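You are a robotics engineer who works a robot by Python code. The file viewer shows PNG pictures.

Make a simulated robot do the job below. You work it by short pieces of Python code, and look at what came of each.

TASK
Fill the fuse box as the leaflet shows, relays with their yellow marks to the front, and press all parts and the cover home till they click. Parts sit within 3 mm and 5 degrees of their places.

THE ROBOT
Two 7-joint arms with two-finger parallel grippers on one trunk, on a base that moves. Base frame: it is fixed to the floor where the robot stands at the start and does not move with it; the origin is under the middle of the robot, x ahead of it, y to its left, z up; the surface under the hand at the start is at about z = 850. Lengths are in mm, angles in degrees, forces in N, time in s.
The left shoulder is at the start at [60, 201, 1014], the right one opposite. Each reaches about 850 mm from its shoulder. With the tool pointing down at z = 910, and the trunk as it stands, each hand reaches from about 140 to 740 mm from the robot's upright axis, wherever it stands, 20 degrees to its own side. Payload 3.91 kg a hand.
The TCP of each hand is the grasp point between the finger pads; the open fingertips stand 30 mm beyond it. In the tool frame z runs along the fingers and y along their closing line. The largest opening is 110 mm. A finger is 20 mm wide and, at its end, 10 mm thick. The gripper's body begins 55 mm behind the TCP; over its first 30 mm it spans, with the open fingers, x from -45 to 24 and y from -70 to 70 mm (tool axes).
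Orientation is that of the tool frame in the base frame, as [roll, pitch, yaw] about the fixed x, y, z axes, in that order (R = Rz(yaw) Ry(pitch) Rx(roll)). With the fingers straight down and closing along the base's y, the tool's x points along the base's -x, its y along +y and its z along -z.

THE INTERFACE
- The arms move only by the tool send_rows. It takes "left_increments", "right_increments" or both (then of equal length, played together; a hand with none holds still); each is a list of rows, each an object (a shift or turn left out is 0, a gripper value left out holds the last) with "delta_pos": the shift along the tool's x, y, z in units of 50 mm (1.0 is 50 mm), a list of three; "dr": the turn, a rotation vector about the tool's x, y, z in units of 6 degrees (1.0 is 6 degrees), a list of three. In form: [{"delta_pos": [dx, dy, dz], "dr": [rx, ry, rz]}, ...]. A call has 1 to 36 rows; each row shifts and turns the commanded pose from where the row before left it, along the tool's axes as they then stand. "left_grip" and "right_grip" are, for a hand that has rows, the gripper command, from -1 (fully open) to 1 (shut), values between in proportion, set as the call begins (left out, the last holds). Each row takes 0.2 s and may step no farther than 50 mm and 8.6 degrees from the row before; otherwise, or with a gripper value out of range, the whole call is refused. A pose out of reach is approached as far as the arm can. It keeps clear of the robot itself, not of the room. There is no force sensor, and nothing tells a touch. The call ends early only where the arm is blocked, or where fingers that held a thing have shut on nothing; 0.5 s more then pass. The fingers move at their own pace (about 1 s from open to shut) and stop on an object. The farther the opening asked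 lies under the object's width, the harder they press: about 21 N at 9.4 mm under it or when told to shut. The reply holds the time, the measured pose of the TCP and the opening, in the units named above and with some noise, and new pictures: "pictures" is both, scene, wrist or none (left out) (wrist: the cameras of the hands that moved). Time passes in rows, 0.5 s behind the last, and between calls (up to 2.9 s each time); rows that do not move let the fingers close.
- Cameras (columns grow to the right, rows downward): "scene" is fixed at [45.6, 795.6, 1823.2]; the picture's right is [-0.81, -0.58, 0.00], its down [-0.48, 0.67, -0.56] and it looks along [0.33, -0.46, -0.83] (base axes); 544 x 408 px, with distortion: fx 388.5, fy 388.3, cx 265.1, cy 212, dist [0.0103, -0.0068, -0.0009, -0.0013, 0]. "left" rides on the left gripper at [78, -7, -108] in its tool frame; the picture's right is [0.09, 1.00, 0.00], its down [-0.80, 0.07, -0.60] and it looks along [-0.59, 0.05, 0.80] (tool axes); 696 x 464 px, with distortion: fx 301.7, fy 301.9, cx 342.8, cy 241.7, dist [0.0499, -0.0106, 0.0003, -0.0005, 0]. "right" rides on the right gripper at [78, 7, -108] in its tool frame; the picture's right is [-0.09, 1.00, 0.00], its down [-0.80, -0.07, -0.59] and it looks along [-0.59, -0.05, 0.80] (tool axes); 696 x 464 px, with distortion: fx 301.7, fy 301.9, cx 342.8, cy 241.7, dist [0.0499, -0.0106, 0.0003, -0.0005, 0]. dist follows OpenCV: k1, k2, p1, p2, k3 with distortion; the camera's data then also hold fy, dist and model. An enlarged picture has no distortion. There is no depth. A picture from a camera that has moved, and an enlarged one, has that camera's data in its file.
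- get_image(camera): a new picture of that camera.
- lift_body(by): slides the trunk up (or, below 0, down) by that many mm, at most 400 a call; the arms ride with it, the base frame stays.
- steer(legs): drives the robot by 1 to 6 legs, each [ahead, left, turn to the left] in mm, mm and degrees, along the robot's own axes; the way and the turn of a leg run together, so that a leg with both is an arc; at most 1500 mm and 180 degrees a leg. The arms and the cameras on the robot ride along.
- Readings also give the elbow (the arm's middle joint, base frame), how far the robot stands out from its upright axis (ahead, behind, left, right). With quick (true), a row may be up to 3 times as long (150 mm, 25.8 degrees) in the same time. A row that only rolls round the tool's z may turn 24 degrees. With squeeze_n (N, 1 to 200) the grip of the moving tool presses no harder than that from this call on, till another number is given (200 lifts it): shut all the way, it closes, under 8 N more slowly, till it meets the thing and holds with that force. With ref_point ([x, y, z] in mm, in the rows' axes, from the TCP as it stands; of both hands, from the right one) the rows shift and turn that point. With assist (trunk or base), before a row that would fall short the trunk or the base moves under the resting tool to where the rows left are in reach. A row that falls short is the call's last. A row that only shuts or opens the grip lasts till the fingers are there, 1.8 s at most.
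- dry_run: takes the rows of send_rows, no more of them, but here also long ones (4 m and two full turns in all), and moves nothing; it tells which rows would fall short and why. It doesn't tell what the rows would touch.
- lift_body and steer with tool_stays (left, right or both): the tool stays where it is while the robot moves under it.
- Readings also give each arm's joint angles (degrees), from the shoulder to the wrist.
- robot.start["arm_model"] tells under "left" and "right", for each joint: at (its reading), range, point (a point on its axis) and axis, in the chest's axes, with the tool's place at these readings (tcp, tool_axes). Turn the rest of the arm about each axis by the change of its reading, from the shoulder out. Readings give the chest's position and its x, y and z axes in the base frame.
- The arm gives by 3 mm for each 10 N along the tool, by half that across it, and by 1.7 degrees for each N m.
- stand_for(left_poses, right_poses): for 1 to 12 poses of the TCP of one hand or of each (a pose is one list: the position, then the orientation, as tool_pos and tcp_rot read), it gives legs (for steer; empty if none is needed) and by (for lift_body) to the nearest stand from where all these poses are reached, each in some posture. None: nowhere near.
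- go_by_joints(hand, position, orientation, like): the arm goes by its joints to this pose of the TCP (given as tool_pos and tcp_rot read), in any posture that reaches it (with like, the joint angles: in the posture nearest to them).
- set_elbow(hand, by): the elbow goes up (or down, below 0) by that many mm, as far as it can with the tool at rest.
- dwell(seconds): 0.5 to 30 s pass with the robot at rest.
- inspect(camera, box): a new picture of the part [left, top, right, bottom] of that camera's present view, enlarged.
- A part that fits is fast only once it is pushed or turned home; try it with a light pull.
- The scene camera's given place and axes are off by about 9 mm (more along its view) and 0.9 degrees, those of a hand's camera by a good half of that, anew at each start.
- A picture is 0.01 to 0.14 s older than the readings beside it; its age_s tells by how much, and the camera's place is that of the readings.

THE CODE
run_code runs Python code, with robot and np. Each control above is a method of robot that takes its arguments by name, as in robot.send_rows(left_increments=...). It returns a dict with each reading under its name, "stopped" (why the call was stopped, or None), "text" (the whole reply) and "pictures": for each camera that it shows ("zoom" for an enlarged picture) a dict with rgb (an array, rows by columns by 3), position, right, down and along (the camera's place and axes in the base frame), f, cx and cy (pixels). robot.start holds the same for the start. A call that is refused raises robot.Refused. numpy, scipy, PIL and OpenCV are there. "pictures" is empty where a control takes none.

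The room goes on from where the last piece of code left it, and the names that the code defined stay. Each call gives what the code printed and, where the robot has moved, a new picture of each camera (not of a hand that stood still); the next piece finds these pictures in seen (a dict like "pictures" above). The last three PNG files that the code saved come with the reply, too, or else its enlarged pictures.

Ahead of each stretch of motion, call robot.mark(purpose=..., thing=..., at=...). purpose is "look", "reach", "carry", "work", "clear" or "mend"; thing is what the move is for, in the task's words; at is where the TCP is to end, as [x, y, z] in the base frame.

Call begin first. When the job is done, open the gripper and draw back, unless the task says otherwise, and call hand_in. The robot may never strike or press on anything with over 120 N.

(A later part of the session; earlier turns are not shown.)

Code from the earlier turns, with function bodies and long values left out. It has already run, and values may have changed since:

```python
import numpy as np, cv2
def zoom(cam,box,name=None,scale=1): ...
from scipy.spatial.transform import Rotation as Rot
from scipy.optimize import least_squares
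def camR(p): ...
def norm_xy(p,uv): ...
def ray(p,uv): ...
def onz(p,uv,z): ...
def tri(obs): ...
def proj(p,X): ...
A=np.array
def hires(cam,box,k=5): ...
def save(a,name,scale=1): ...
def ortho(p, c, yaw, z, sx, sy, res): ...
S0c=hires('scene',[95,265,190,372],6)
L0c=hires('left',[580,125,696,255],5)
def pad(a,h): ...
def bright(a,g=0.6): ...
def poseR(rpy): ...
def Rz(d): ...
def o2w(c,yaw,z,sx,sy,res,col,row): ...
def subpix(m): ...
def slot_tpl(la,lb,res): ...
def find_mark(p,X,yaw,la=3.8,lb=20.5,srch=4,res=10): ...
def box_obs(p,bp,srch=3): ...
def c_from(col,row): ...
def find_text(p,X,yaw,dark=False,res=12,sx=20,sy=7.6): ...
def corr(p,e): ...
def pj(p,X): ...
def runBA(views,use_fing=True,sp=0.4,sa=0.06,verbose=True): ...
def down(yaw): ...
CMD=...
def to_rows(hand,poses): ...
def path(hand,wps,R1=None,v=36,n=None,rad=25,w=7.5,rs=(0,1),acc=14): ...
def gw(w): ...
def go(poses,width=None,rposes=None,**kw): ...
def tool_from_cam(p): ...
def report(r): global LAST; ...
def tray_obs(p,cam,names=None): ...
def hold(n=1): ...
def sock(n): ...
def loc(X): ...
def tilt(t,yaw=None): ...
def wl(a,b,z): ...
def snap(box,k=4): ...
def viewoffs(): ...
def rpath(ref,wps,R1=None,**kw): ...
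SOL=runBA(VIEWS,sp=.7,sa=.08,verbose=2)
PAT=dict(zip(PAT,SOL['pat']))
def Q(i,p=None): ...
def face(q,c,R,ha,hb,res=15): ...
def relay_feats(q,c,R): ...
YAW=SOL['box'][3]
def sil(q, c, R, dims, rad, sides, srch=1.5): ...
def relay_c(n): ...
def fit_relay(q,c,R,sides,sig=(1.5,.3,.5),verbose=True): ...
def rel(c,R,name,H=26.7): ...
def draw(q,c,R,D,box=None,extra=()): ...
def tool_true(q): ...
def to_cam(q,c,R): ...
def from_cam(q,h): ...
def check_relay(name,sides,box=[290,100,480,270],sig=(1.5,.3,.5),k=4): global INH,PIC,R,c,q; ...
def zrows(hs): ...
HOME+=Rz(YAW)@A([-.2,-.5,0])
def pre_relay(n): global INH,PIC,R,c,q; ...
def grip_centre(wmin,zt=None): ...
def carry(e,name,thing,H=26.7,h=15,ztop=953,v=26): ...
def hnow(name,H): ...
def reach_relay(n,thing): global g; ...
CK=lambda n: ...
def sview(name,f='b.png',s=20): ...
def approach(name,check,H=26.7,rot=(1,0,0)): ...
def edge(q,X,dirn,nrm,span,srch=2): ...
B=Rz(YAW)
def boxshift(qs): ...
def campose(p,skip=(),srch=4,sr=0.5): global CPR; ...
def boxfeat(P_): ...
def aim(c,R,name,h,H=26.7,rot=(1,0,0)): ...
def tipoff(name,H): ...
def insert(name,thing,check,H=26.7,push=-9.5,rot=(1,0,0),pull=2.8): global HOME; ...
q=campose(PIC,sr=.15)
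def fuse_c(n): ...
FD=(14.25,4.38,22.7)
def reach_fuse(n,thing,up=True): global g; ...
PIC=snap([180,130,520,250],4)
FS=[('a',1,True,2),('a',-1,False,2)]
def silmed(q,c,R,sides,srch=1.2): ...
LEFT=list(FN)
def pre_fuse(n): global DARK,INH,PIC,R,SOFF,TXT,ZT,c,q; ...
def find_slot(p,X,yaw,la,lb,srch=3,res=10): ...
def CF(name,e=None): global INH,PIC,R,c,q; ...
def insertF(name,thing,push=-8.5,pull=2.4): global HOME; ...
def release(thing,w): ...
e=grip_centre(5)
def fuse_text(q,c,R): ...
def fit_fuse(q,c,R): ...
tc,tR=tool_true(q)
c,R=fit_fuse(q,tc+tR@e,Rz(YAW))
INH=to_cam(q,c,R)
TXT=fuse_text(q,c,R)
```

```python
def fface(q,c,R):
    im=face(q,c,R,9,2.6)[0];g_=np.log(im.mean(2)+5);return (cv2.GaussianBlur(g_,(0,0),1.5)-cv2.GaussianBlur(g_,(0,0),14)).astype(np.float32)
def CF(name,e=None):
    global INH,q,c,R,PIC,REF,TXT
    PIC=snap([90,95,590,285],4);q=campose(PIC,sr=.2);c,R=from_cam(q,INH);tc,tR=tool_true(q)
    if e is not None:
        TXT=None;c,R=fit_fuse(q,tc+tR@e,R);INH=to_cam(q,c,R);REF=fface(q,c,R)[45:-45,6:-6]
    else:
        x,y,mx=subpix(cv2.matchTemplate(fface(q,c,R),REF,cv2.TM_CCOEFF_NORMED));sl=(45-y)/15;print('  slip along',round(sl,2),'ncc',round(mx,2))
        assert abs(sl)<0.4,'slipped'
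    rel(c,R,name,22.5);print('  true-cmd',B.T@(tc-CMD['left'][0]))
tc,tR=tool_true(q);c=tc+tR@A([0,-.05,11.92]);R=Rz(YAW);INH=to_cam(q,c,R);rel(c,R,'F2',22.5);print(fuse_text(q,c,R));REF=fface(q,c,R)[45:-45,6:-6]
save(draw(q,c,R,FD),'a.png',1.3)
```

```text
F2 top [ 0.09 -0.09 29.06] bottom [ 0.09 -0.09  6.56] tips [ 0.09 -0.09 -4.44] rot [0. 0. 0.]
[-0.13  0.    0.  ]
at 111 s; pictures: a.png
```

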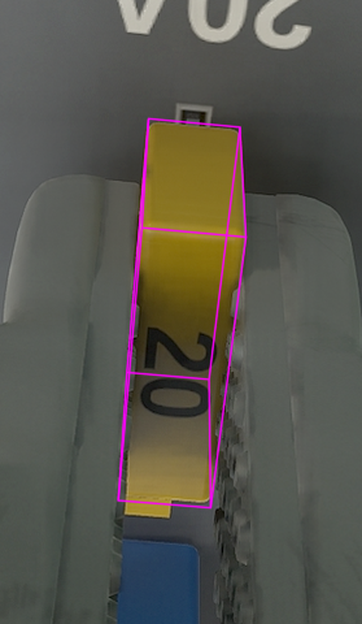

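```python
def enterF(name,thing):
    global HOME
    H=22.5;h0=hnow(name,H);HOME,Rn=aim(c,R,name,0,H,rot=(0,1,0))
    robot.mark(purpose='work',thing=f'press {thing} home',at=HOME.tolist())
    r=go([(HOME+[0,0,h],Rn) for h in [min(h0,max(14,h0-3)),12.3,9,5]]);CF(name)
    assert not r['stopped'] and hnow(name,H)<9.5,'not entered'
def pressF(name,thing,push=-8.5,pull=2.2):
    H=22.5
    r=go(zrows([1,-3,-6.5,push]));CF(name);h1=hnow(name,H)
    assert not r['stopped'] and h1<0.7,'not home'
    robot.mark(purpose='work',thing=f'light pull on {thing}',at=(HOME+[0,0,pull]).tolist())
    r=go(zrows([-3,1.0,pull]));CF(name)
    assert not r['stopped'] and hnow(name,H)-h1<0.45,'came loose'
try: pressF('F2','yellow 20 A fuse')
finally: save(draw(q,c,R,FD),'b.png',1.0)
release('yellow 20 A fuse',22)
reach_fuse('50','red 50 A fuse');pre_fuse('50');save(draw(q,c,R,FD),'a.png',1.0)
```

```text
t=112.0 stop=None cmd=[453.76 310.65 910.68] meas-cmd=[ 0.44 -0.05 11.12] rot=[ 0.42 -0.27 -0.05] w=7.6 | cam-cmd=[-0.89 -1.59 10.32] rot=[ 0.39 -0.23 -0.18]
  campose n 6 rms 0.004 [-0.33  0.54 -0.14 -0.01  0.03 -0.05]
  slip along -0.0 ncc 1.0
F2 top [-0.22 -0.14 22.32] bottom [-0.02 -0.11 -0.18] tips [  0.08  -0.09 -11.18] rot [ 0.1  -0.52  0.01]
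  true-cmd [-0.62 -1.74 10.77]
t=112.9 stop=None cmd=[453.76 310.65 921.38] meas-cmd=[0.74 0.05 0.62] rot=[ 0.29  0.12 -0.16] w=7.6 | cam-cmd=[ 0.7  -0.09  0.69] rot=[ 0.26  0.14 -0.16]
  campose n 6 rms 0.008 [-1.38 -1.32 -0.29 -0.02 -0.   -0.03]
  slip along 0.0 ncc 1.0
F2 top [-0.04 -0.07 22.41] bottom [ 0.02 -0.08 -0.09] tips [  0.05  -0.08 -11.09] rot [-0.01 -0.15  0.  ]
  true-cmd [-0.36 -1.65  0.16]
t=113.6 stop=None cmd=[453.76 310.65 919.48] meas-cmd=[ 2.54 -0.35  1.42] rot=[-0.09 -0.11 -0.06] w=22.2 | cam-cmd=[ 1.2  -0.32  0.77] rot=[-0.12 -0.06 -0.24]
14
t=116.7 stop=None cmd=[461.36  73.74 903.73] meas-cmd=[ 1.54 -0.34 -0.23] rot=[-0.   -0.   -0.06] w=22.2 | cam-cmd=[1.25 0.02 1.08] rot=[-0.   -0.08 -0.23]
  n 2 res [-0.    0.03  0.   -0.04] [-0.05 -1.03 -0.07  0.02  0.   -0.03]
50 in tool [ 0.47 -0.37 12.19] vs map [-0.07 -0.1   0.  ] sil [-0.04 -0.04  0.04  0.04] txt [-0.09  0.    0.  ]
at 117 s; pictures: scene, left, b.png, a.png
```

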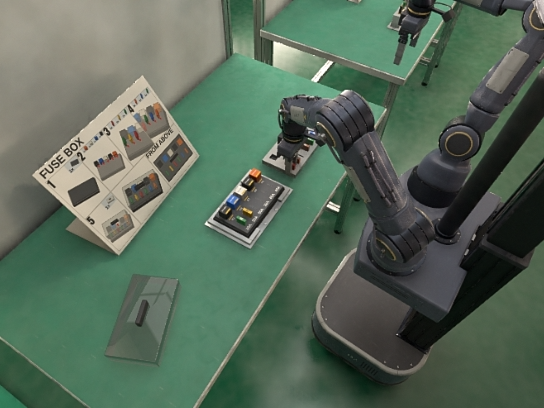

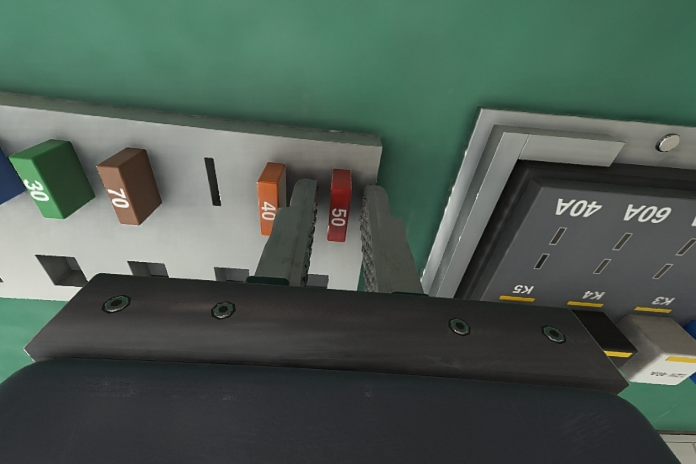

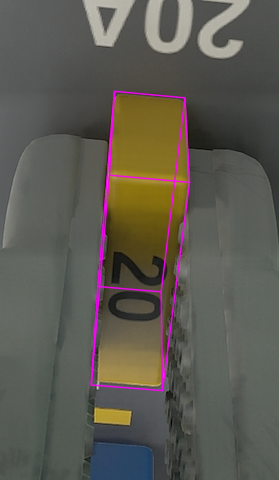

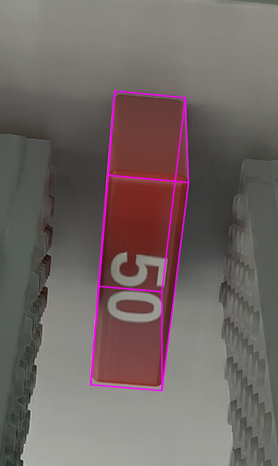

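```python
def hp(im):
    g_=im.mean(2).astype(np.float32);return cv2.GaussianBlur(g_,(0,0),1.2)
LAB={}
for i in range(6):
    for j,db in enumerate((5.5,-5.5)):
        ab=(PAT['af']-24,(2.5-i)*PAT['pf']+db);LAB[f'T{i+1}{j}']=(ab,hp(ortho(Q(0),wl(*ab,0),YAW,SOL['box'][2],11,12,8)))
def campose(p,skip=(),srch=4,sr=0.2):
    q0=corr(p,SOL['left']);o=box_obs(q0,SOL['box'],srch);F=boxfeat(PAT);z=SOL['box'][2]
    o={a:b for a,b in o.items() if a not in skip and a[0]=='F'}
    for k,(ab,T) in LAB.items():
        X=wl(*ab,z);im=ortho(q0,X,YAW,z,11+2*srch,12+2*srch,8)
        x,y,mx=subpix(cv2.matchTemplate(hp(im),T,cv2.TM_CCOEFF_NORMED))
        if mx>.95: o[k]=pj(q0,o2w(X,YAW,z,11+2*srch,12+2*srch,8,x+48,y+44));F[k]=ab
    X=A([wl(F[k][0],F[k][1],z) for k in o]);U=A(list(o.values()))
    def res(x):
        q=corr(q0,x);d=np.linalg.norm(X-q['position'],axis=1)[:,None]
        return np.r_[((pj(q,X)-U)/q['f']*d/0.06).ravel(),x[:3]/2.0,x[3:]/sr]
    s=least_squares(res,np.zeros(6),loss='soft_l1')
    print('  campose n',len(o),'rms',round(np.sqrt(np.mean(s.fun[:-6]**2))*.06,3),s.x)
    return corr(q0,s.x)
OFF=A([0.5,-0.9,1.2])
e=grip_centre(5);assert LAST['left_width']<10
carry(e,'F3','red 50 A fuse',H=22.5,h=16,v=32,ztop=950);LEFT.remove('50')
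CF('F3',e);save(draw(q,c,R,FD),'a.png',1.0)
```

```text
t=117.5 stop=None cmd=[461.36  73.74 903.73] meas-cmd=[ 1.84 -0.14  0.07] rot=[ 0.1   0.01 -0.06] w=8.0 | cam-cmd=[1.64 0.29 1.41] rot=[ 0.03 -0.03 -0.22]
17
t=121.3 stop=None cmd=[456.05 278.12 936.7 ] meas-cmd=[ 0.25 -1.02  0.4 ] rot=[ 0.09  0.11 -0.06] w=7.9 | cam-cmd=[-2.3   0.14  1.3 ] rot=[ 0.02  0.15 -0.19]
  campose n 18 rms 0.027 [-1.38  0.93  0.65  0.05  0.02 -0.02]
  fuse res [ 0.06  0.06  0.06 -0.27 -0.  ] in tool [ 1.15 -0.05 11.92]
F3 top [-2.28 -0.01 38.84] bottom [-2.4   0.02 16.34] tips [-2.46  0.03  5.34] rot [0.06 0.31 0.04]
  true-cmd [-1.13 -0.9   1.27]
at 121 s; pictures: scene, left, a.png
```

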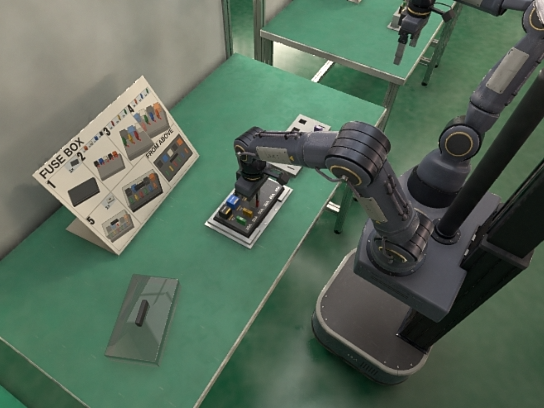

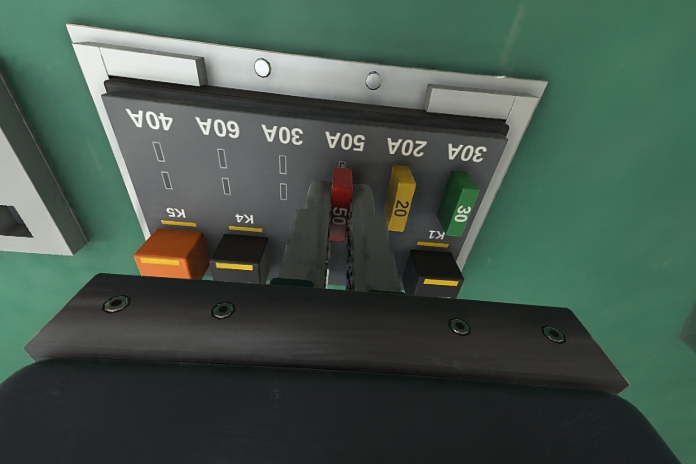

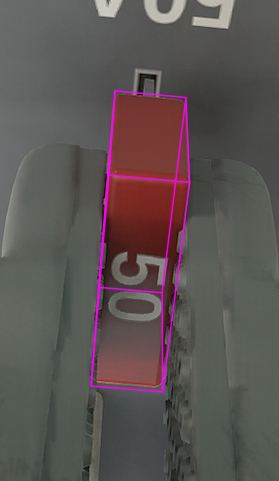

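```python
def approachF(name):
    if abs(tipoff(name,22.5)).max()>1.5:
        p1,Rn=aim(c,R,name,14.3,22.5,rot=(0,1,0));go([(p1,Rn)]);CF(name)
    assert abs(tipoff(name,22.5)).max()<1.6
def seatF(name,thing):
    try: approachF(name);enterF(name,thing);pressF(name,thing,pull=2.5)
    finally: save(draw(q,c,R,FD),'b.png',1.0)
OFF=A([0,-0.8,1.2])
seatF('F3','red 50 A fuse');release('red 50 A fuse',22)
reach_fuse('30b','green 30 A fuse');pre_fuse('30b');save(draw(q,c,R,FD),'a.png',1.0)
```

```text
t=121.8 stop=None cmd=[458.5  278.28 934.66] meas-cmd=[-1.5   0.62  0.14] rot=[-0.01  0.1  -0.16] w=7.9 | cam-cmd=[-1.4 -1.1  1.1] rot=[-0.03  0.18 -0.17]
  campose n 18 rms 0.027 [ 0.2   0.29 -0.12  0.08  0.03  0.02]
  slip along 0.0 ncc 1.0
F3 top [-0.19  0.14 36.8 ] bottom [-0.34  0.15 14.3 ] tips [-0.41  0.16  3.3 ] rot [0.04 0.36 0.03]
  true-cmd [-1.49 -0.72  1.26]
t=122.7 stop=None cmd=[458.92 278.16 925.36] meas-cmd=[-0.62  0.04  7.74] rot=[ 0.1   0.01 -0.06] w=7.9 | cam-cmd=[ 1.64 -0.53  9.04] rot=[ 0.07 -0.06 -0.21]
  campose n 18 rms 0.028 [-0.86 -1.94 -0.64  0.19  0.04 -0.02]
  slip along 0.0 ncc 0.99
F3 top [ 1.13 -0.94 34.38] bottom [ 1.04 -0.9  11.88] tips [ 0.99 -0.89  0.88] rot [0.09 0.22 0.04]
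  true-cmd [-0.61 -1.65  8.14]
Traceback (most recent call last):
  File "code57", line 10, in <module>
    seatF('F3','red 50 A fuse');release('red 50 A fuse',22)
    ~~~~~^^^^^^^^^^^^^^^^^^^^^^
  File "code57", line 7, in seatF
    try: approachF(name);enterF(name,thing);pressF(name,thing,pull=2.5)
                         ~~~~~~^^^^^^^^^^^^
  File "code55", line 7, in enterF
    assert not r['stopped'] and hnow(name,H)<9.5,'not entered'
           ^^^^^^^^^^^^^^^^^^^^^^^^^^^^^^^^^^^^^
AssertionError: not entered
at 123 s; pictures: scene, left, b.png
```

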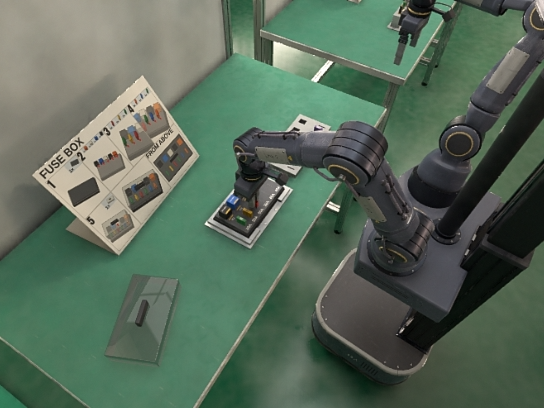

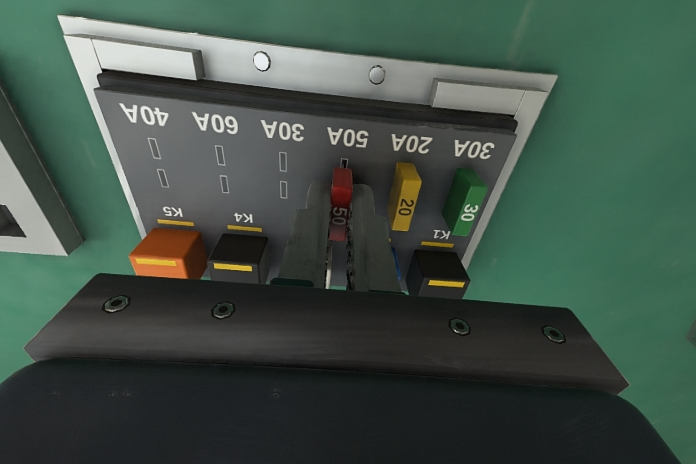

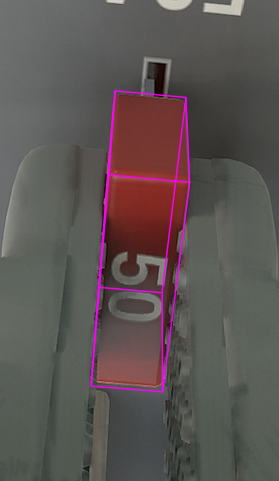

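```python
def reenter(name,thing):
    global HOME
    d=B@np.r_[-tipoff(name,22.5),0];HOME=HOME+d*0.9
    robot.mark(purpose='mend',thing=f'{thing} off the slot edge',at=HOME.tolist())
    r=go(zrows([11.6,11,9,5.5]));CF(name)
    assert not r['stopped'] and hnow(name,22.5)<9.5,'not entered'
    robot.mark(purpose='work',thing=f'press {thing} home',at=HOME.tolist())
try: reenter('F3','red 50 A fuse');pressF('F3','red 50 A fuse',pull=2.5)
finally: save(draw(q,c,R,FD),'b.png',1.0)
release('red 50 A fuse',22)
reach_fuse('30b','green 30 A fuse');pre_fuse('30b');save(draw(q,c,R,FD),'a.png',1.0)
```

```text
t=123.9 stop=None cmd=[457.97 278.88 925.86] meas-cmd=[-0.67 -0.98  1.84] rot=[-0.   -0.   -0.06] w=7.9 | cam-cmd=[ 0.12 -1.52  3.14] rot=[ 0.08  0.08 -0.19]
  campose n 18 rms 0.027 [ 0.14 -0.32 -0.57  0.13 -0.02 -0.05]
  slip along -0.0 ncc 0.99
F3 top [-0.04 -0.01 29.97] bottom [-0.16  0.01  7.47] tips [-0.22  0.02 -3.53] rot [0.06 0.31 0.04]
  true-cmd [-0.86 -1.52  3.24]
t=124.8 stop=None cmd=[457.97 278.88 911.86] meas-cmd=[-0.57 -1.58  8.94] rot=[-0.   -0.   -0.06] w=7.9 | cam-cmd=[ 0.14 -0.64 10.68] rot=[-0.02  0.12 -0.14]
  campose n 18 rms 0.028 [-0.62 -1.07  0.06  0.11 -0.04 -0.03]
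  slip along 0.01 ncc 0.99
F3 top [-0.05  0.04 22.59] bottom [-0.18  0.03  0.09] tips [ -0.24   0.02 -10.91] rot [-0.03  0.33  0.06]
  true-cmd [-0.86 -1.45  9.85]
t=125.7 stop=None cmd=[457.97 278.88 922.86] meas-cmd=[-0.27 -1.38 -1.56] rot=[-0.02  0.2  -0.06] w=7.9 | cam-cmd=[ 0.23 -0.9   0.19] rot=[-0.09  0.17 -0.09]
  campose n 18 rms 0.027 [-0.11 -1.39  0.42  0.09 -0.1  -0.01]
  slip along 0.01 ncc 0.99
F3 top [-0.03  0.11 22.65] bottom [-0.17  0.06  0.15] tips [ -0.24   0.03 -10.85] rot [-0.14  0.36  0.06]
  true-cmd [-0.84 -1.36 -1.09]
t=126.5 stop=None cmd=[457.97 278.88 920.66] meas-cmd=[0.03 0.92 0.84] rot=[ 0.22 -0.18 -0.06] w=22.0 | cam-cmd=[ 0.19 -0.46  2.76] rot=[ 0.16 -0.06 -0.18]
17
t=130.5 stop=None cmd=[471.53 -53.55 903.33] meas-cmd=[-0.13 -0.05  0.97] rot=[ 0.21 -0.08 -0.06] w=22.0 | cam-cmd=[ 0.04 -1.51  1.51] rot=[ 0.22 -0.07 -0.18]
  n 3 res [-0.    0.01 -0.01  0.05  0.02 -0.06] [ 1.01  0.18 -0.01 -0.    0.02 -0.04]
30b in tool [ 0.16 -0.31 12.93] vs map [-0.11  0.08  0.  ] sil [-0.04 -0.04  0.04  0.04] txt [0.2 0.  0. ]
at 130 s; pictures: scene, left, b.png, a.png
```

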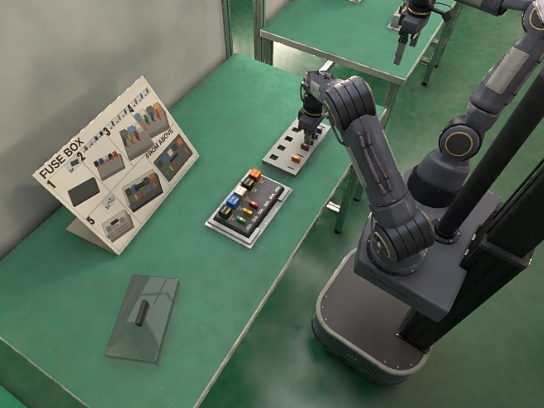

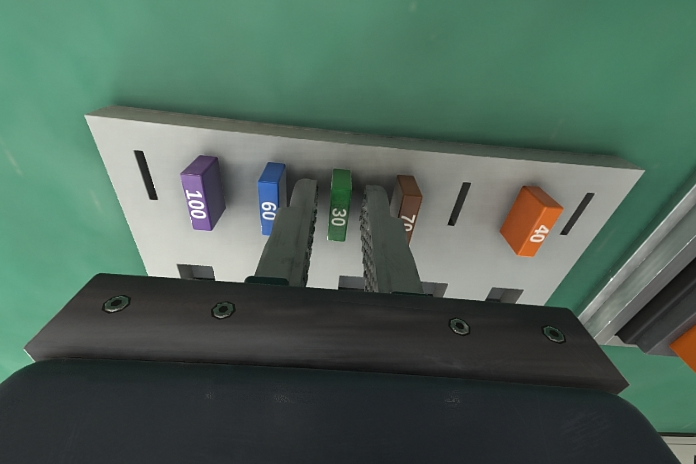

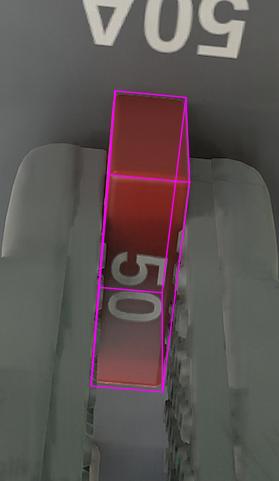

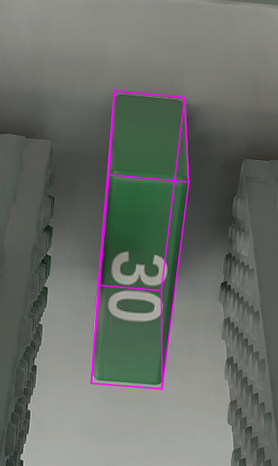

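```python
MEAN=A([-0.4,-1.15,0])
def enterF(name,thing):
    global HOME
    H=22.5;h0=hnow(name,H);HOME,Rn=aim(c,R,name,0,H,rot=(0,1,0))
    dev=(B.T@(tool_true(q)[0]-CMD['left'][0])-MEAN)*[1,1,0];HOME=HOME+B@np.clip(dev*.25,-.35,.35)
    robot.mark(purpose='work',thing=f'press {thing} home',at=HOME.tolist())
    r=go([(HOME+[0,0,h],Rn) for h in [min(h0,max(13.5,h0-3)),11.5,7.5]]);CF(name)
    assert not r['stopped']
    if hnow(name,H)>10.7: reenter(name,thing)
def pressF(name,thing,push=-8.5,pull=2.2):
    H=22.5
    r=go(zrows([3,-2,-6.5,push]));CF(name);h1=hnow(name,H)
    assert not r['stopped'] and h1<0.7,'not home'
    robot.mark(purpose='work',thing=f'light pull on {thing}',at=(HOME+[0,0,pull]).tolist())
    r=go(zrows([-3,1.0,pull]));CF(name)
    assert not r['stopped'] and hnow(name,H)-h1<0.45,'came loose'
OFF=A([-0.3,-1.15,1.3])
e=grip_centre(5);assert LAST['left_width']<10
carry(e,'F4','green 30 A fuse',H=22.5,h=15.5,v=32,ztop=950);LEFT.remove('30b')
CF('F4',e);save(draw(q,c,R,FD),'a.png',1.0)
```

```text
t=131.2 stop=None cmd=[471.53 -53.55 903.33] meas-cmd=[ 0.07 -0.25  1.47] rot=[ 0.31 -0.08 -0.06] w=8.2 | cam-cmd=[ 0.51 -1.26  1.79] rot=[ 0.2  -0.06 -0.12]
19
t=135.3 stop=None cmd=[459.09 246.48 936.84] meas-cmd=[-0.29 -1.88 -2.04] rot=[ 0.11 -0.09 -0.06] w=8.1 | cam-cmd=[-0.75 -2.33  0.23] rot=[ 0.27 -0.01 -0.1 ]
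  campose n 16 rms 0.018 [ 0.1   0.16  0.55  0.06 -0.05  0.03]
  fuse res [ 0.01  0.01  0.01 -0.03  0.  ] in tool [ 0.41 -0.05 12.9 ]
F4 top [-0.46 -1.12 36.54] bottom [-0.5  -1.11 14.04] tips [-0.52 -1.11  3.04] rot [ 0.03  0.12 -0.01]
  true-cmd [-0.59 -2.25 -0.19]
at 135 s; pictures: scene, left, a.png
```

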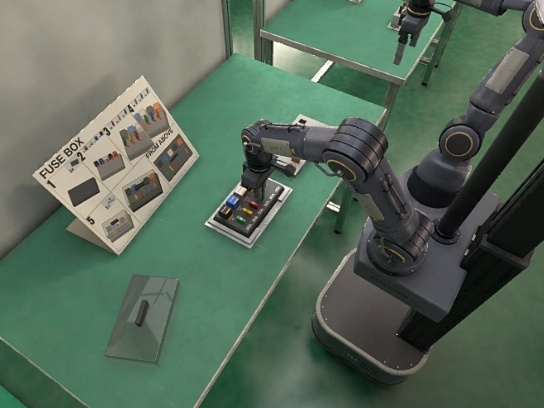

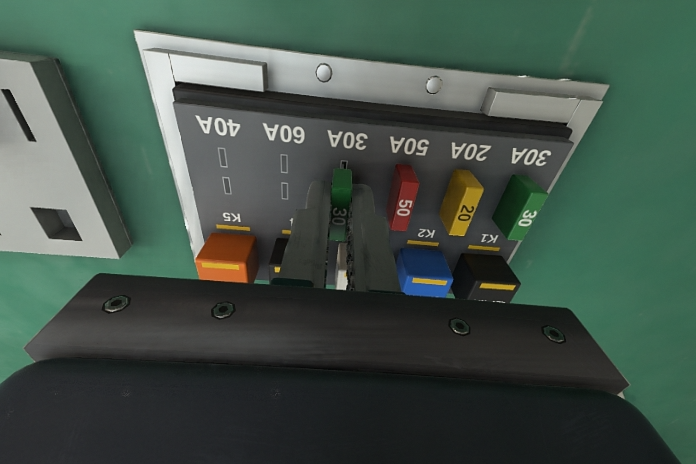

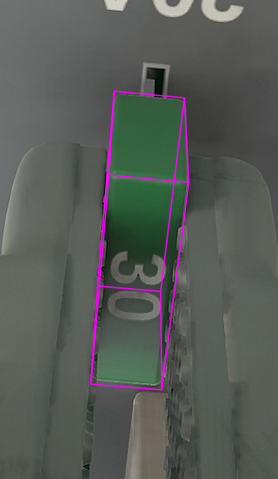

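```python
seatF('F4','green 30 A fuse');release('green 30 A fuse',22)
OFF=A([0,-0.6,1.0])
reach_fuse('60','blue 60 A fuse');pre_fuse('60');save(draw(q,c,R,FD),'a.png',1.0)
```

```text
t=136.3 stop=None cmd=[459.5  247.34 930.3 ] meas-cmd=[ 0.1  -0.74  1.5 ] rot=[ 0.12 -0.19 -0.06] w=8.1 | cam-cmd=[-0.03 -1.48  3.22] rot=[ 0.09 -0.07 -0.13]
  campose n 16 rms 0.018 [-0.69 -0.76  0.47  0.08  0.04  0.04]
  slip along -0.0 ncc 1.0
F4 top [ 0.05 -0.17 32.47] bottom [ 0.01 -0.2   9.97] tips [-0.01 -0.21 -1.03] rot [-0.07  0.1   0.  ]
  true-cmd [-0.57 -2.11  2.28]
t=137.3 stop=None cmd=[459.5  247.34 914.3 ] meas-cmd=[ 0.1  -1.34  7.  ] rot=[ 0.22 -0.18  0.04] w=8.1 | cam-cmd=[ 0.63 -1.72  8.22] rot=[ 0.08 -0.15 -0.22]
  campose n 16 rms 0.018 [-0.6  -0.74 -0.85  0.09  0.17  0.01]
  slip along 0.0 ncc 0.99
F4 top [-0.12 -0.16 22.52] bottom [-0.14 -0.16  0.02] tips [ -0.15  -0.17 -10.98] rot [-0.01  0.04  0.02]
  true-cmd [-0.75 -2.11  8.33]
t=138.3 stop=None cmd=[459.5  247.34 925.3 ] meas-cmd=[-0.5  -0.84 -0.2 ] rot=[ 0.1   0.01 -0.06] w=8.1 | cam-cmd=[ 0.95 -1.11  0.57] rot=[ 0.13  0.04 -0.14]
  campose n 15 rms 0.023 [-3.09 -3.4   1.51 -0.07  0.76  0.57]
  slip along -0.01 ncc 0.98
F4 top [-0.1  -0.55 22.6 ] bottom [-0.16 -0.2   0.1 ] tips [ -0.19  -0.04 -10.9 ] rot [ 0.88  0.15 -0.  ]
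  true-cmd [-0.7  -2.7  -2.59]
t=139.1 stop=None cmd=[459.5  247.34 923.1 ] meas-cmd=[ 1.1  -0.64  1.9 ] rot=[ 0.09  0.11 -0.06] w=22.0 | cam-cmd=[-0.06  1.55  1.82] rot=[ 0.08  0.15 -0.1 ]
16
t=142.7 stop=None cmd=[474.07 -85.65 903.53] meas-cmd=[ 0.63 -2.95  0.97] rot=[0.19 0.12 0.04] w=22.0 | cam-cmd=[ 0.11 -3.31  1.  ] rot=[ 0.09  0.14 -0.14]
  n 2 res [ 0.02 -0.   -0.01  0.  ] [ 0.68 -0.23 -0.94  0.01  0.02 -0.  ]
60 in tool [-0.87  2.21 13.11] vs map [-0.09  0.18  0.  ] sil [-0.04 -0.04  0.08  0.04] txt [-0.22  0.    0.  ]
at 143 s; pictures: scene, left, b.png, a.png
```

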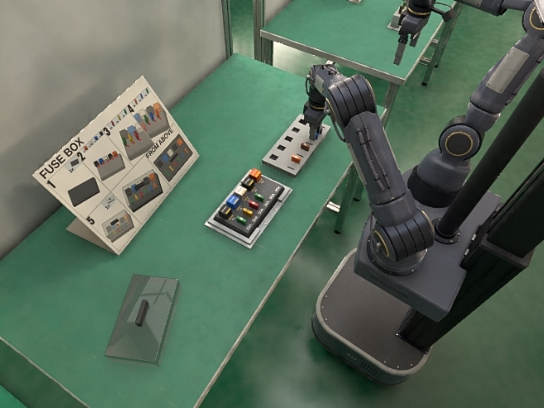

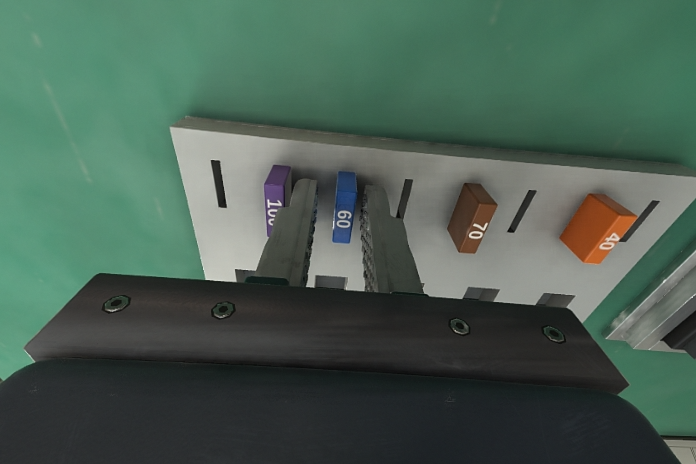

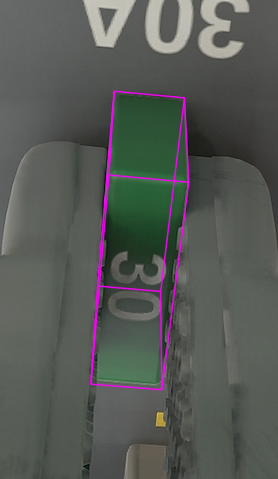

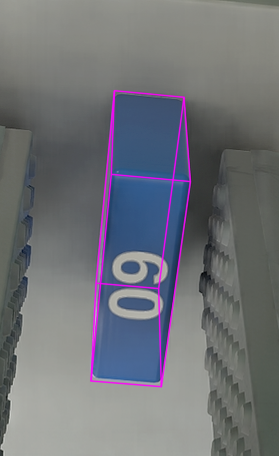

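```python
OFF=A([-0.4,-1.4,1.0])
e=grip_centre(5);assert LAST['left_width']<10
carry(e,'F5','blue 60 A fuse',H=22.5,h=15.5,v=32,ztop=950);LEFT.remove('60')
CF('F5',e);save(draw(q,c,R,FD),'a.png',1.0)
```

```text
t=143.6 stop=None cmd=[474.5  -83.4  903.53] meas-cmd=[-0.7  -1.1   0.07] rot=[0.18 0.32 0.04] w=8.2 | cam-cmd=[-0.04 -3.06  1.6 ] rot=[ 0.11  0.14 -0.1 ]
19
t=147.7 stop=None cmd=[461.31 214.82 937.32] meas-cmd=[ 0.89 -0.52  0.18] rot=[0.18 0.22 0.04] w=8.2 | cam-cmd=[ 2.04 -0.45  2.03] rot=[ 0.27  0.15 -0.15]
  campose n 13 rms 0.01 [-0.52 -1.71 -0.53  0.04 -0.07 -0.09]
  fuse res [ 0.25  0.22  0.21 -1.07  0.  ] in tool [-0.48 -0.05 12.04]
F5 top [ 1.01 -0.12 39.46] bottom [ 0.94 -0.1  16.96] tips [ 0.91 -0.09  5.96] rot [0.05 0.17 0.01]
  true-cmd [ 0.31 -1.47  1.39]
at 148 s; pictures: scene, left, a.png
```

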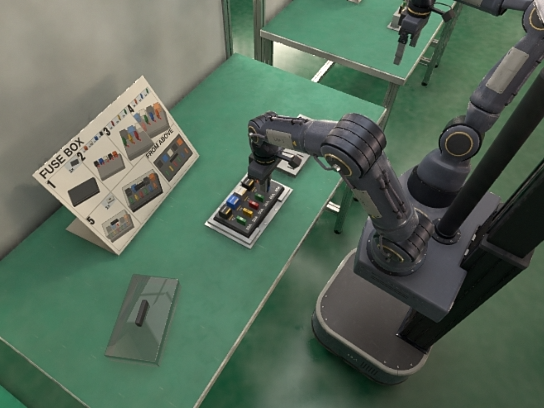

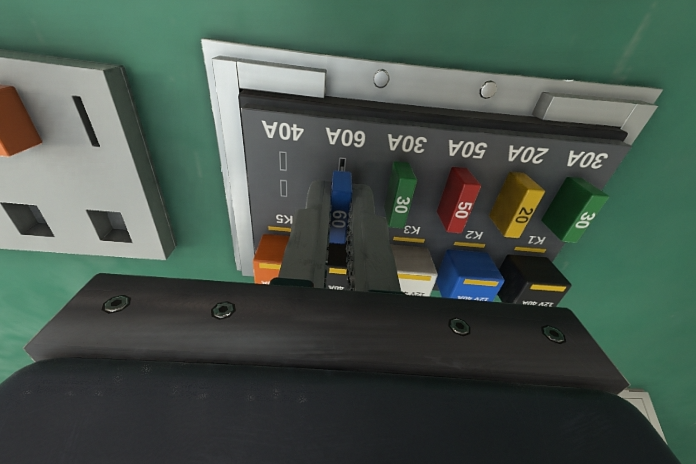

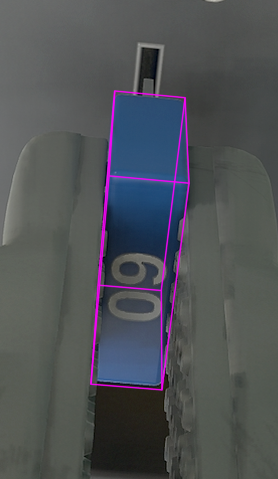

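```python
MEAN=A([-0.4,-1.45,0])
seatF('F5','blue 60 A fuse');release('blue 60 A fuse',22)
OFF=A([0,-0.8,1.0])
reach_fuse('40','orange 40 A fuse');pre_fuse('40');save(draw(q,c,R,FD),'a.png',1.0)
```

```text
t=148.7 stop=None cmd=[460.57 214.85 927.86] meas-cmd=[-0.47 -0.35  2.84] rot=[ 0.18  0.22 -0.06] w=8.2 | cam-cmd=[ 0.1  -1.32  2.66] rot=[ 0.04  0.14 -0.17]
  campose n 12 rms 0.011 [-0.39  0.   -0.51  0.02  0.12  0.02]
  slip along -0.0 ncc 0.99
F5 top [-0.37 -0.03 31.64] bottom [-0.44 -0.02  9.14] tips [-0.47 -0.01 -1.86] rot [0.05 0.18 0.01]
  true-cmd [-0.33 -1.47  3.03]
t=149.8 stop=None cmd=[460.57 214.85 911.86] meas-cmd=[ 0.53 -0.75  9.44] rot=[ 0.31 -0.08  0.04] w=8.2 | cam-cmd=[ 0.73 -1.49  8.55] rot=[ 0.3  -0.03 -0.21]
  campose n 12 rms 0.01 [ 0.1   0.19 -1.41  0.04  0.01 -0.16]
  slip along 0.0 ncc 0.99
F5 top [-0.14 -0.08 22.35] bottom [-0.13 -0.04 -0.15] tips [ -0.13  -0.02 -11.15] rot [ 0.09 -0.02  0.05]
  true-cmd [-0.15 -1.52  9.74]
t=150.6 stop=None cmd=[460.57 214.85 922.86] meas-cmd=[ 0.53 -0.25 -1.66] rot=[0.07 0.41 0.14] w=8.2 | cam-cmd=[ 1.43 -0.7  -1.07] rot=[-0.01  0.23 -0.14]
  campose n 12 rms 0.01 [-0.92 -1.12 -0.73  0.03  0.17  0.09]
  slip along 0.01 ncc 0.99
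F5 top [-0.01 -0.05 22.43] bottom [-0.11 -0.02 -0.07] tips [ -0.17  -0.01 -11.07] rot [0.07 0.28 0.01]
  true-cmd [ 0.05 -1.49 -1.18]
t=151.4 stop=None cmd=[460.57 214.85 920.66] meas-cmd=[ 1.43  1.35 -0.26] rot=[ 0.41 -0.07 -0.06] w=21.9 | cam-cmd=[0.94 1.07 1.16] rot=[ 0.26 -0.04 -0.1 ]
13
t=154.4 stop=None cmd=[463.9   42.14 903.53] meas-cmd=[-0.2  -0.74  0.97] rot=[ 0.41 -0.07  0.14] w=21.9 | cam-cmd=[-0.13 -1.49  2.21] rot=[ 0.33  0.03 -0.11]
  n 2 res [ 0.01  0.03 -0.01 -0.04] [-0.34 -0.36  0.46  0.01 -0.   -0.03]
40 in tool [-0.11  0.89 13.12] vs map [-0.07 -0.06  0.  ] sil [-0.04 -0.04  0.08  0.04] txt [0.18 0.   0.  ]
at 154 s; pictures: scene, left, b.png, a.png
```

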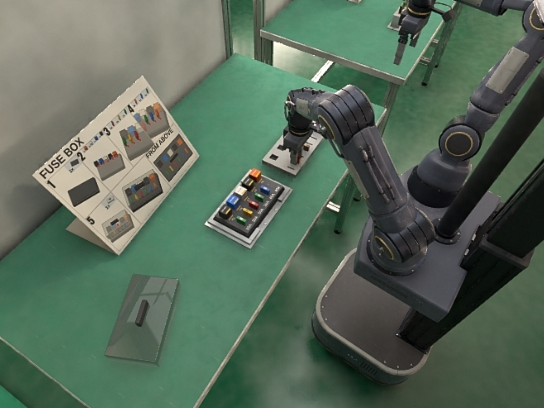

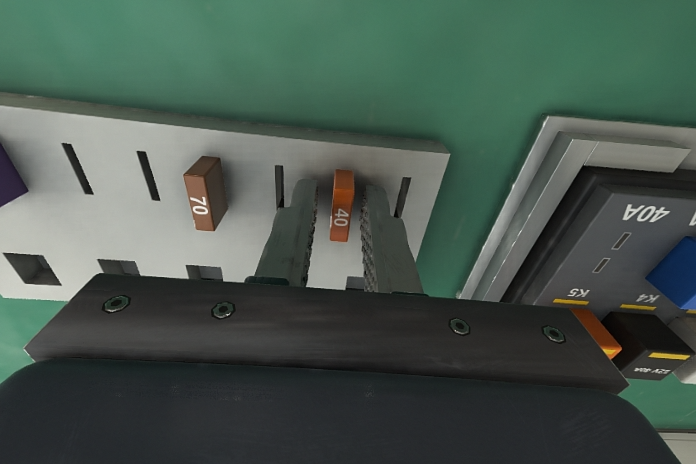

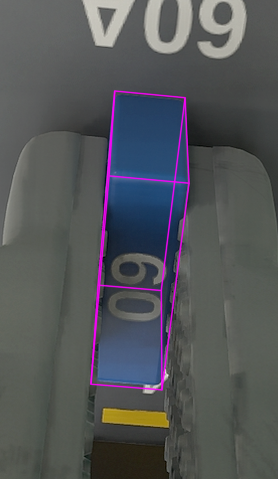

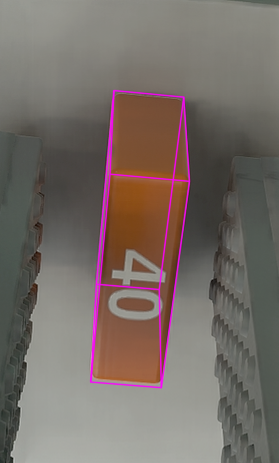

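```python
OFF=A([-0.1,-1.4,1.1])
e=grip_centre(5);assert LAST['left_width']<10
carry(e,'F6','orange 40 A fuse',H=22.5,h=15.5,v=30,ztop=946);LEFT.remove('40')
CF('F6',e);save(draw(q,c,R,FD),'a.png',1.0)
```

```text
t=155.6 stop=None cmd=[463.9   43.04 903.53] meas-cmd=[-0.1  -0.04  0.77] rot=[0.4  0.03 0.14] w=8.0 | cam-cmd=[-0.04 -0.84  3.19] rot=[ 0.38 -0.02 -0.08]
14
t=158.9 stop=None cmd=[463.77 182.98 937.23] meas-cmd=[ 0.53 -0.88  1.07] rot=[0.4  0.03 0.14] w=8.0 | cam-cmd=[ 0.54 -0.61  2.18] rot=[ 0.44  0.07 -0.17]
  campose n 9 rms 0.007 [-0.57 -0.66 -0.6   0.03  0.   -0.1 ]
  fuse res [ 0.15  0.13  0.12 -0.62  0.  ] in tool [-0.02 -0.05 12.5 ]
F6 top [-0.2   0.11 39.75] bottom [-0.25  0.14 17.25] tips [-0.28  0.15  6.25] rot [ 0.07  0.13 -0.  ]
  true-cmd [-0.38 -1.31  2.23]
at 159 s; pictures: scene, left, a.png
```

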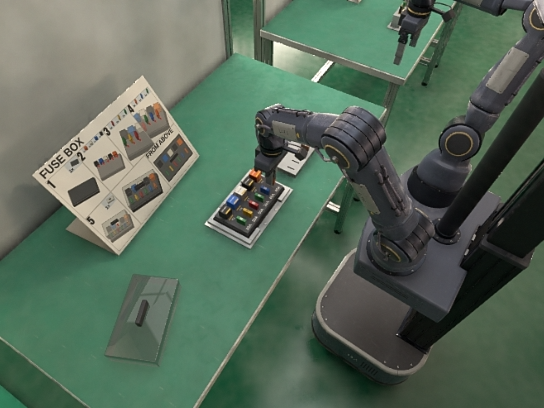

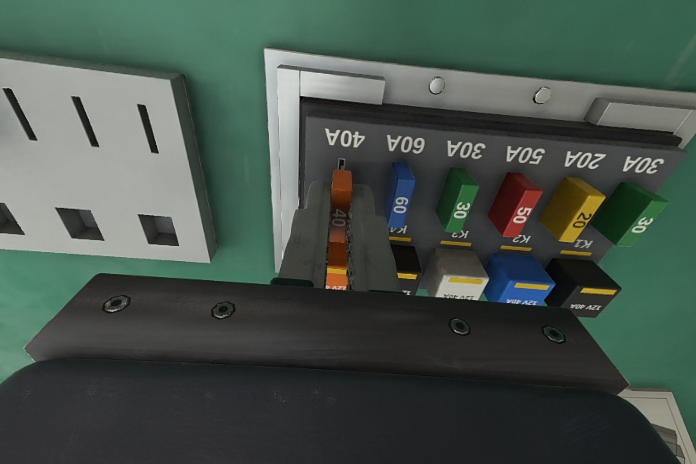

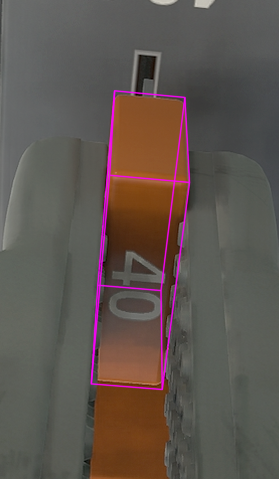

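```python
seatF('F6','orange 40 A fuse')
save(bright(L0c['rgb'],.7),'a.png',1.4);save(bright(S0c['rgb'],.7),'b.png',1.6)
z5=zoom('scene',[82,185,145,250],'c.png',2)
```

```text
t=159.9 stop=None cmd=[464.06 182.88 927.48] meas-cmd=[-0.46  0.02  2.62] rot=[ 0.09  0.11 -0.06] w=8.0 | cam-cmd=[ 0.66 -1.31  4.08] rot=[ 0.14  0.06 -0.13]
  campose n 8 rms 0.005 [ 0.3  -1.   -0.63  0.03 -0.01  0.01]
  slip along -0.0 ncc 0.99
F6 top [-0.24  0.05 31.72] bottom [-0.3  -0.02  9.22] tips [-0.33 -0.05 -1.78] rot [-0.17  0.15 -0.05]
  true-cmd [-0.7  -1.2   3.95]
t=161.0 stop=None cmd=[464.06 182.88 911.48] meas-cmd=[ 0.24 -0.58  9.22] rot=[ 0.1   0.01 -0.06] w=8.0 | cam-cmd=[-0.56 -0.86 10.74] rot=[ 0.14  0.01 -0.09]
  campose n 8 rms 0.006 [-0.36  0.03 -0.32  0.   -0.03  0.04]
  slip along 0.0 ncc 0.99
F6 top [-0.28  0.01 22.79] bottom [-0.31 -0.05  0.29] tips [ -0.32  -0.09 -10.71] rot [-0.17  0.08 -0.05]
  true-cmd [-0.75 -1.24 11.02]
t=161.9 stop=None cmd=[464.06 182.88 922.48] meas-cmd=[ 0.74 -0.58 -1.68] rot=[0.08 0.21 0.04] w=8.0 | cam-cmd=[ 0.85 -0.43 -0.7 ] rot=[ 0.25  0.21 -0.07]
  campose n 8 rms 0.008 [-0.46 -0.67 -1.43  0.03 -0.08  0.03]
  slip along 0.0 ncc 0.99
F6 top [-0.13 -0.01 22.78] bottom [-0.24 -0.05  0.28] tips [ -0.3   -0.07 -10.72] rot [-0.1   0.3  -0.06]
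  true-cmd [-0.56 -1.28  0.01]
at 162 s; pictures: scene, left, a.png, b.png, c.png
```

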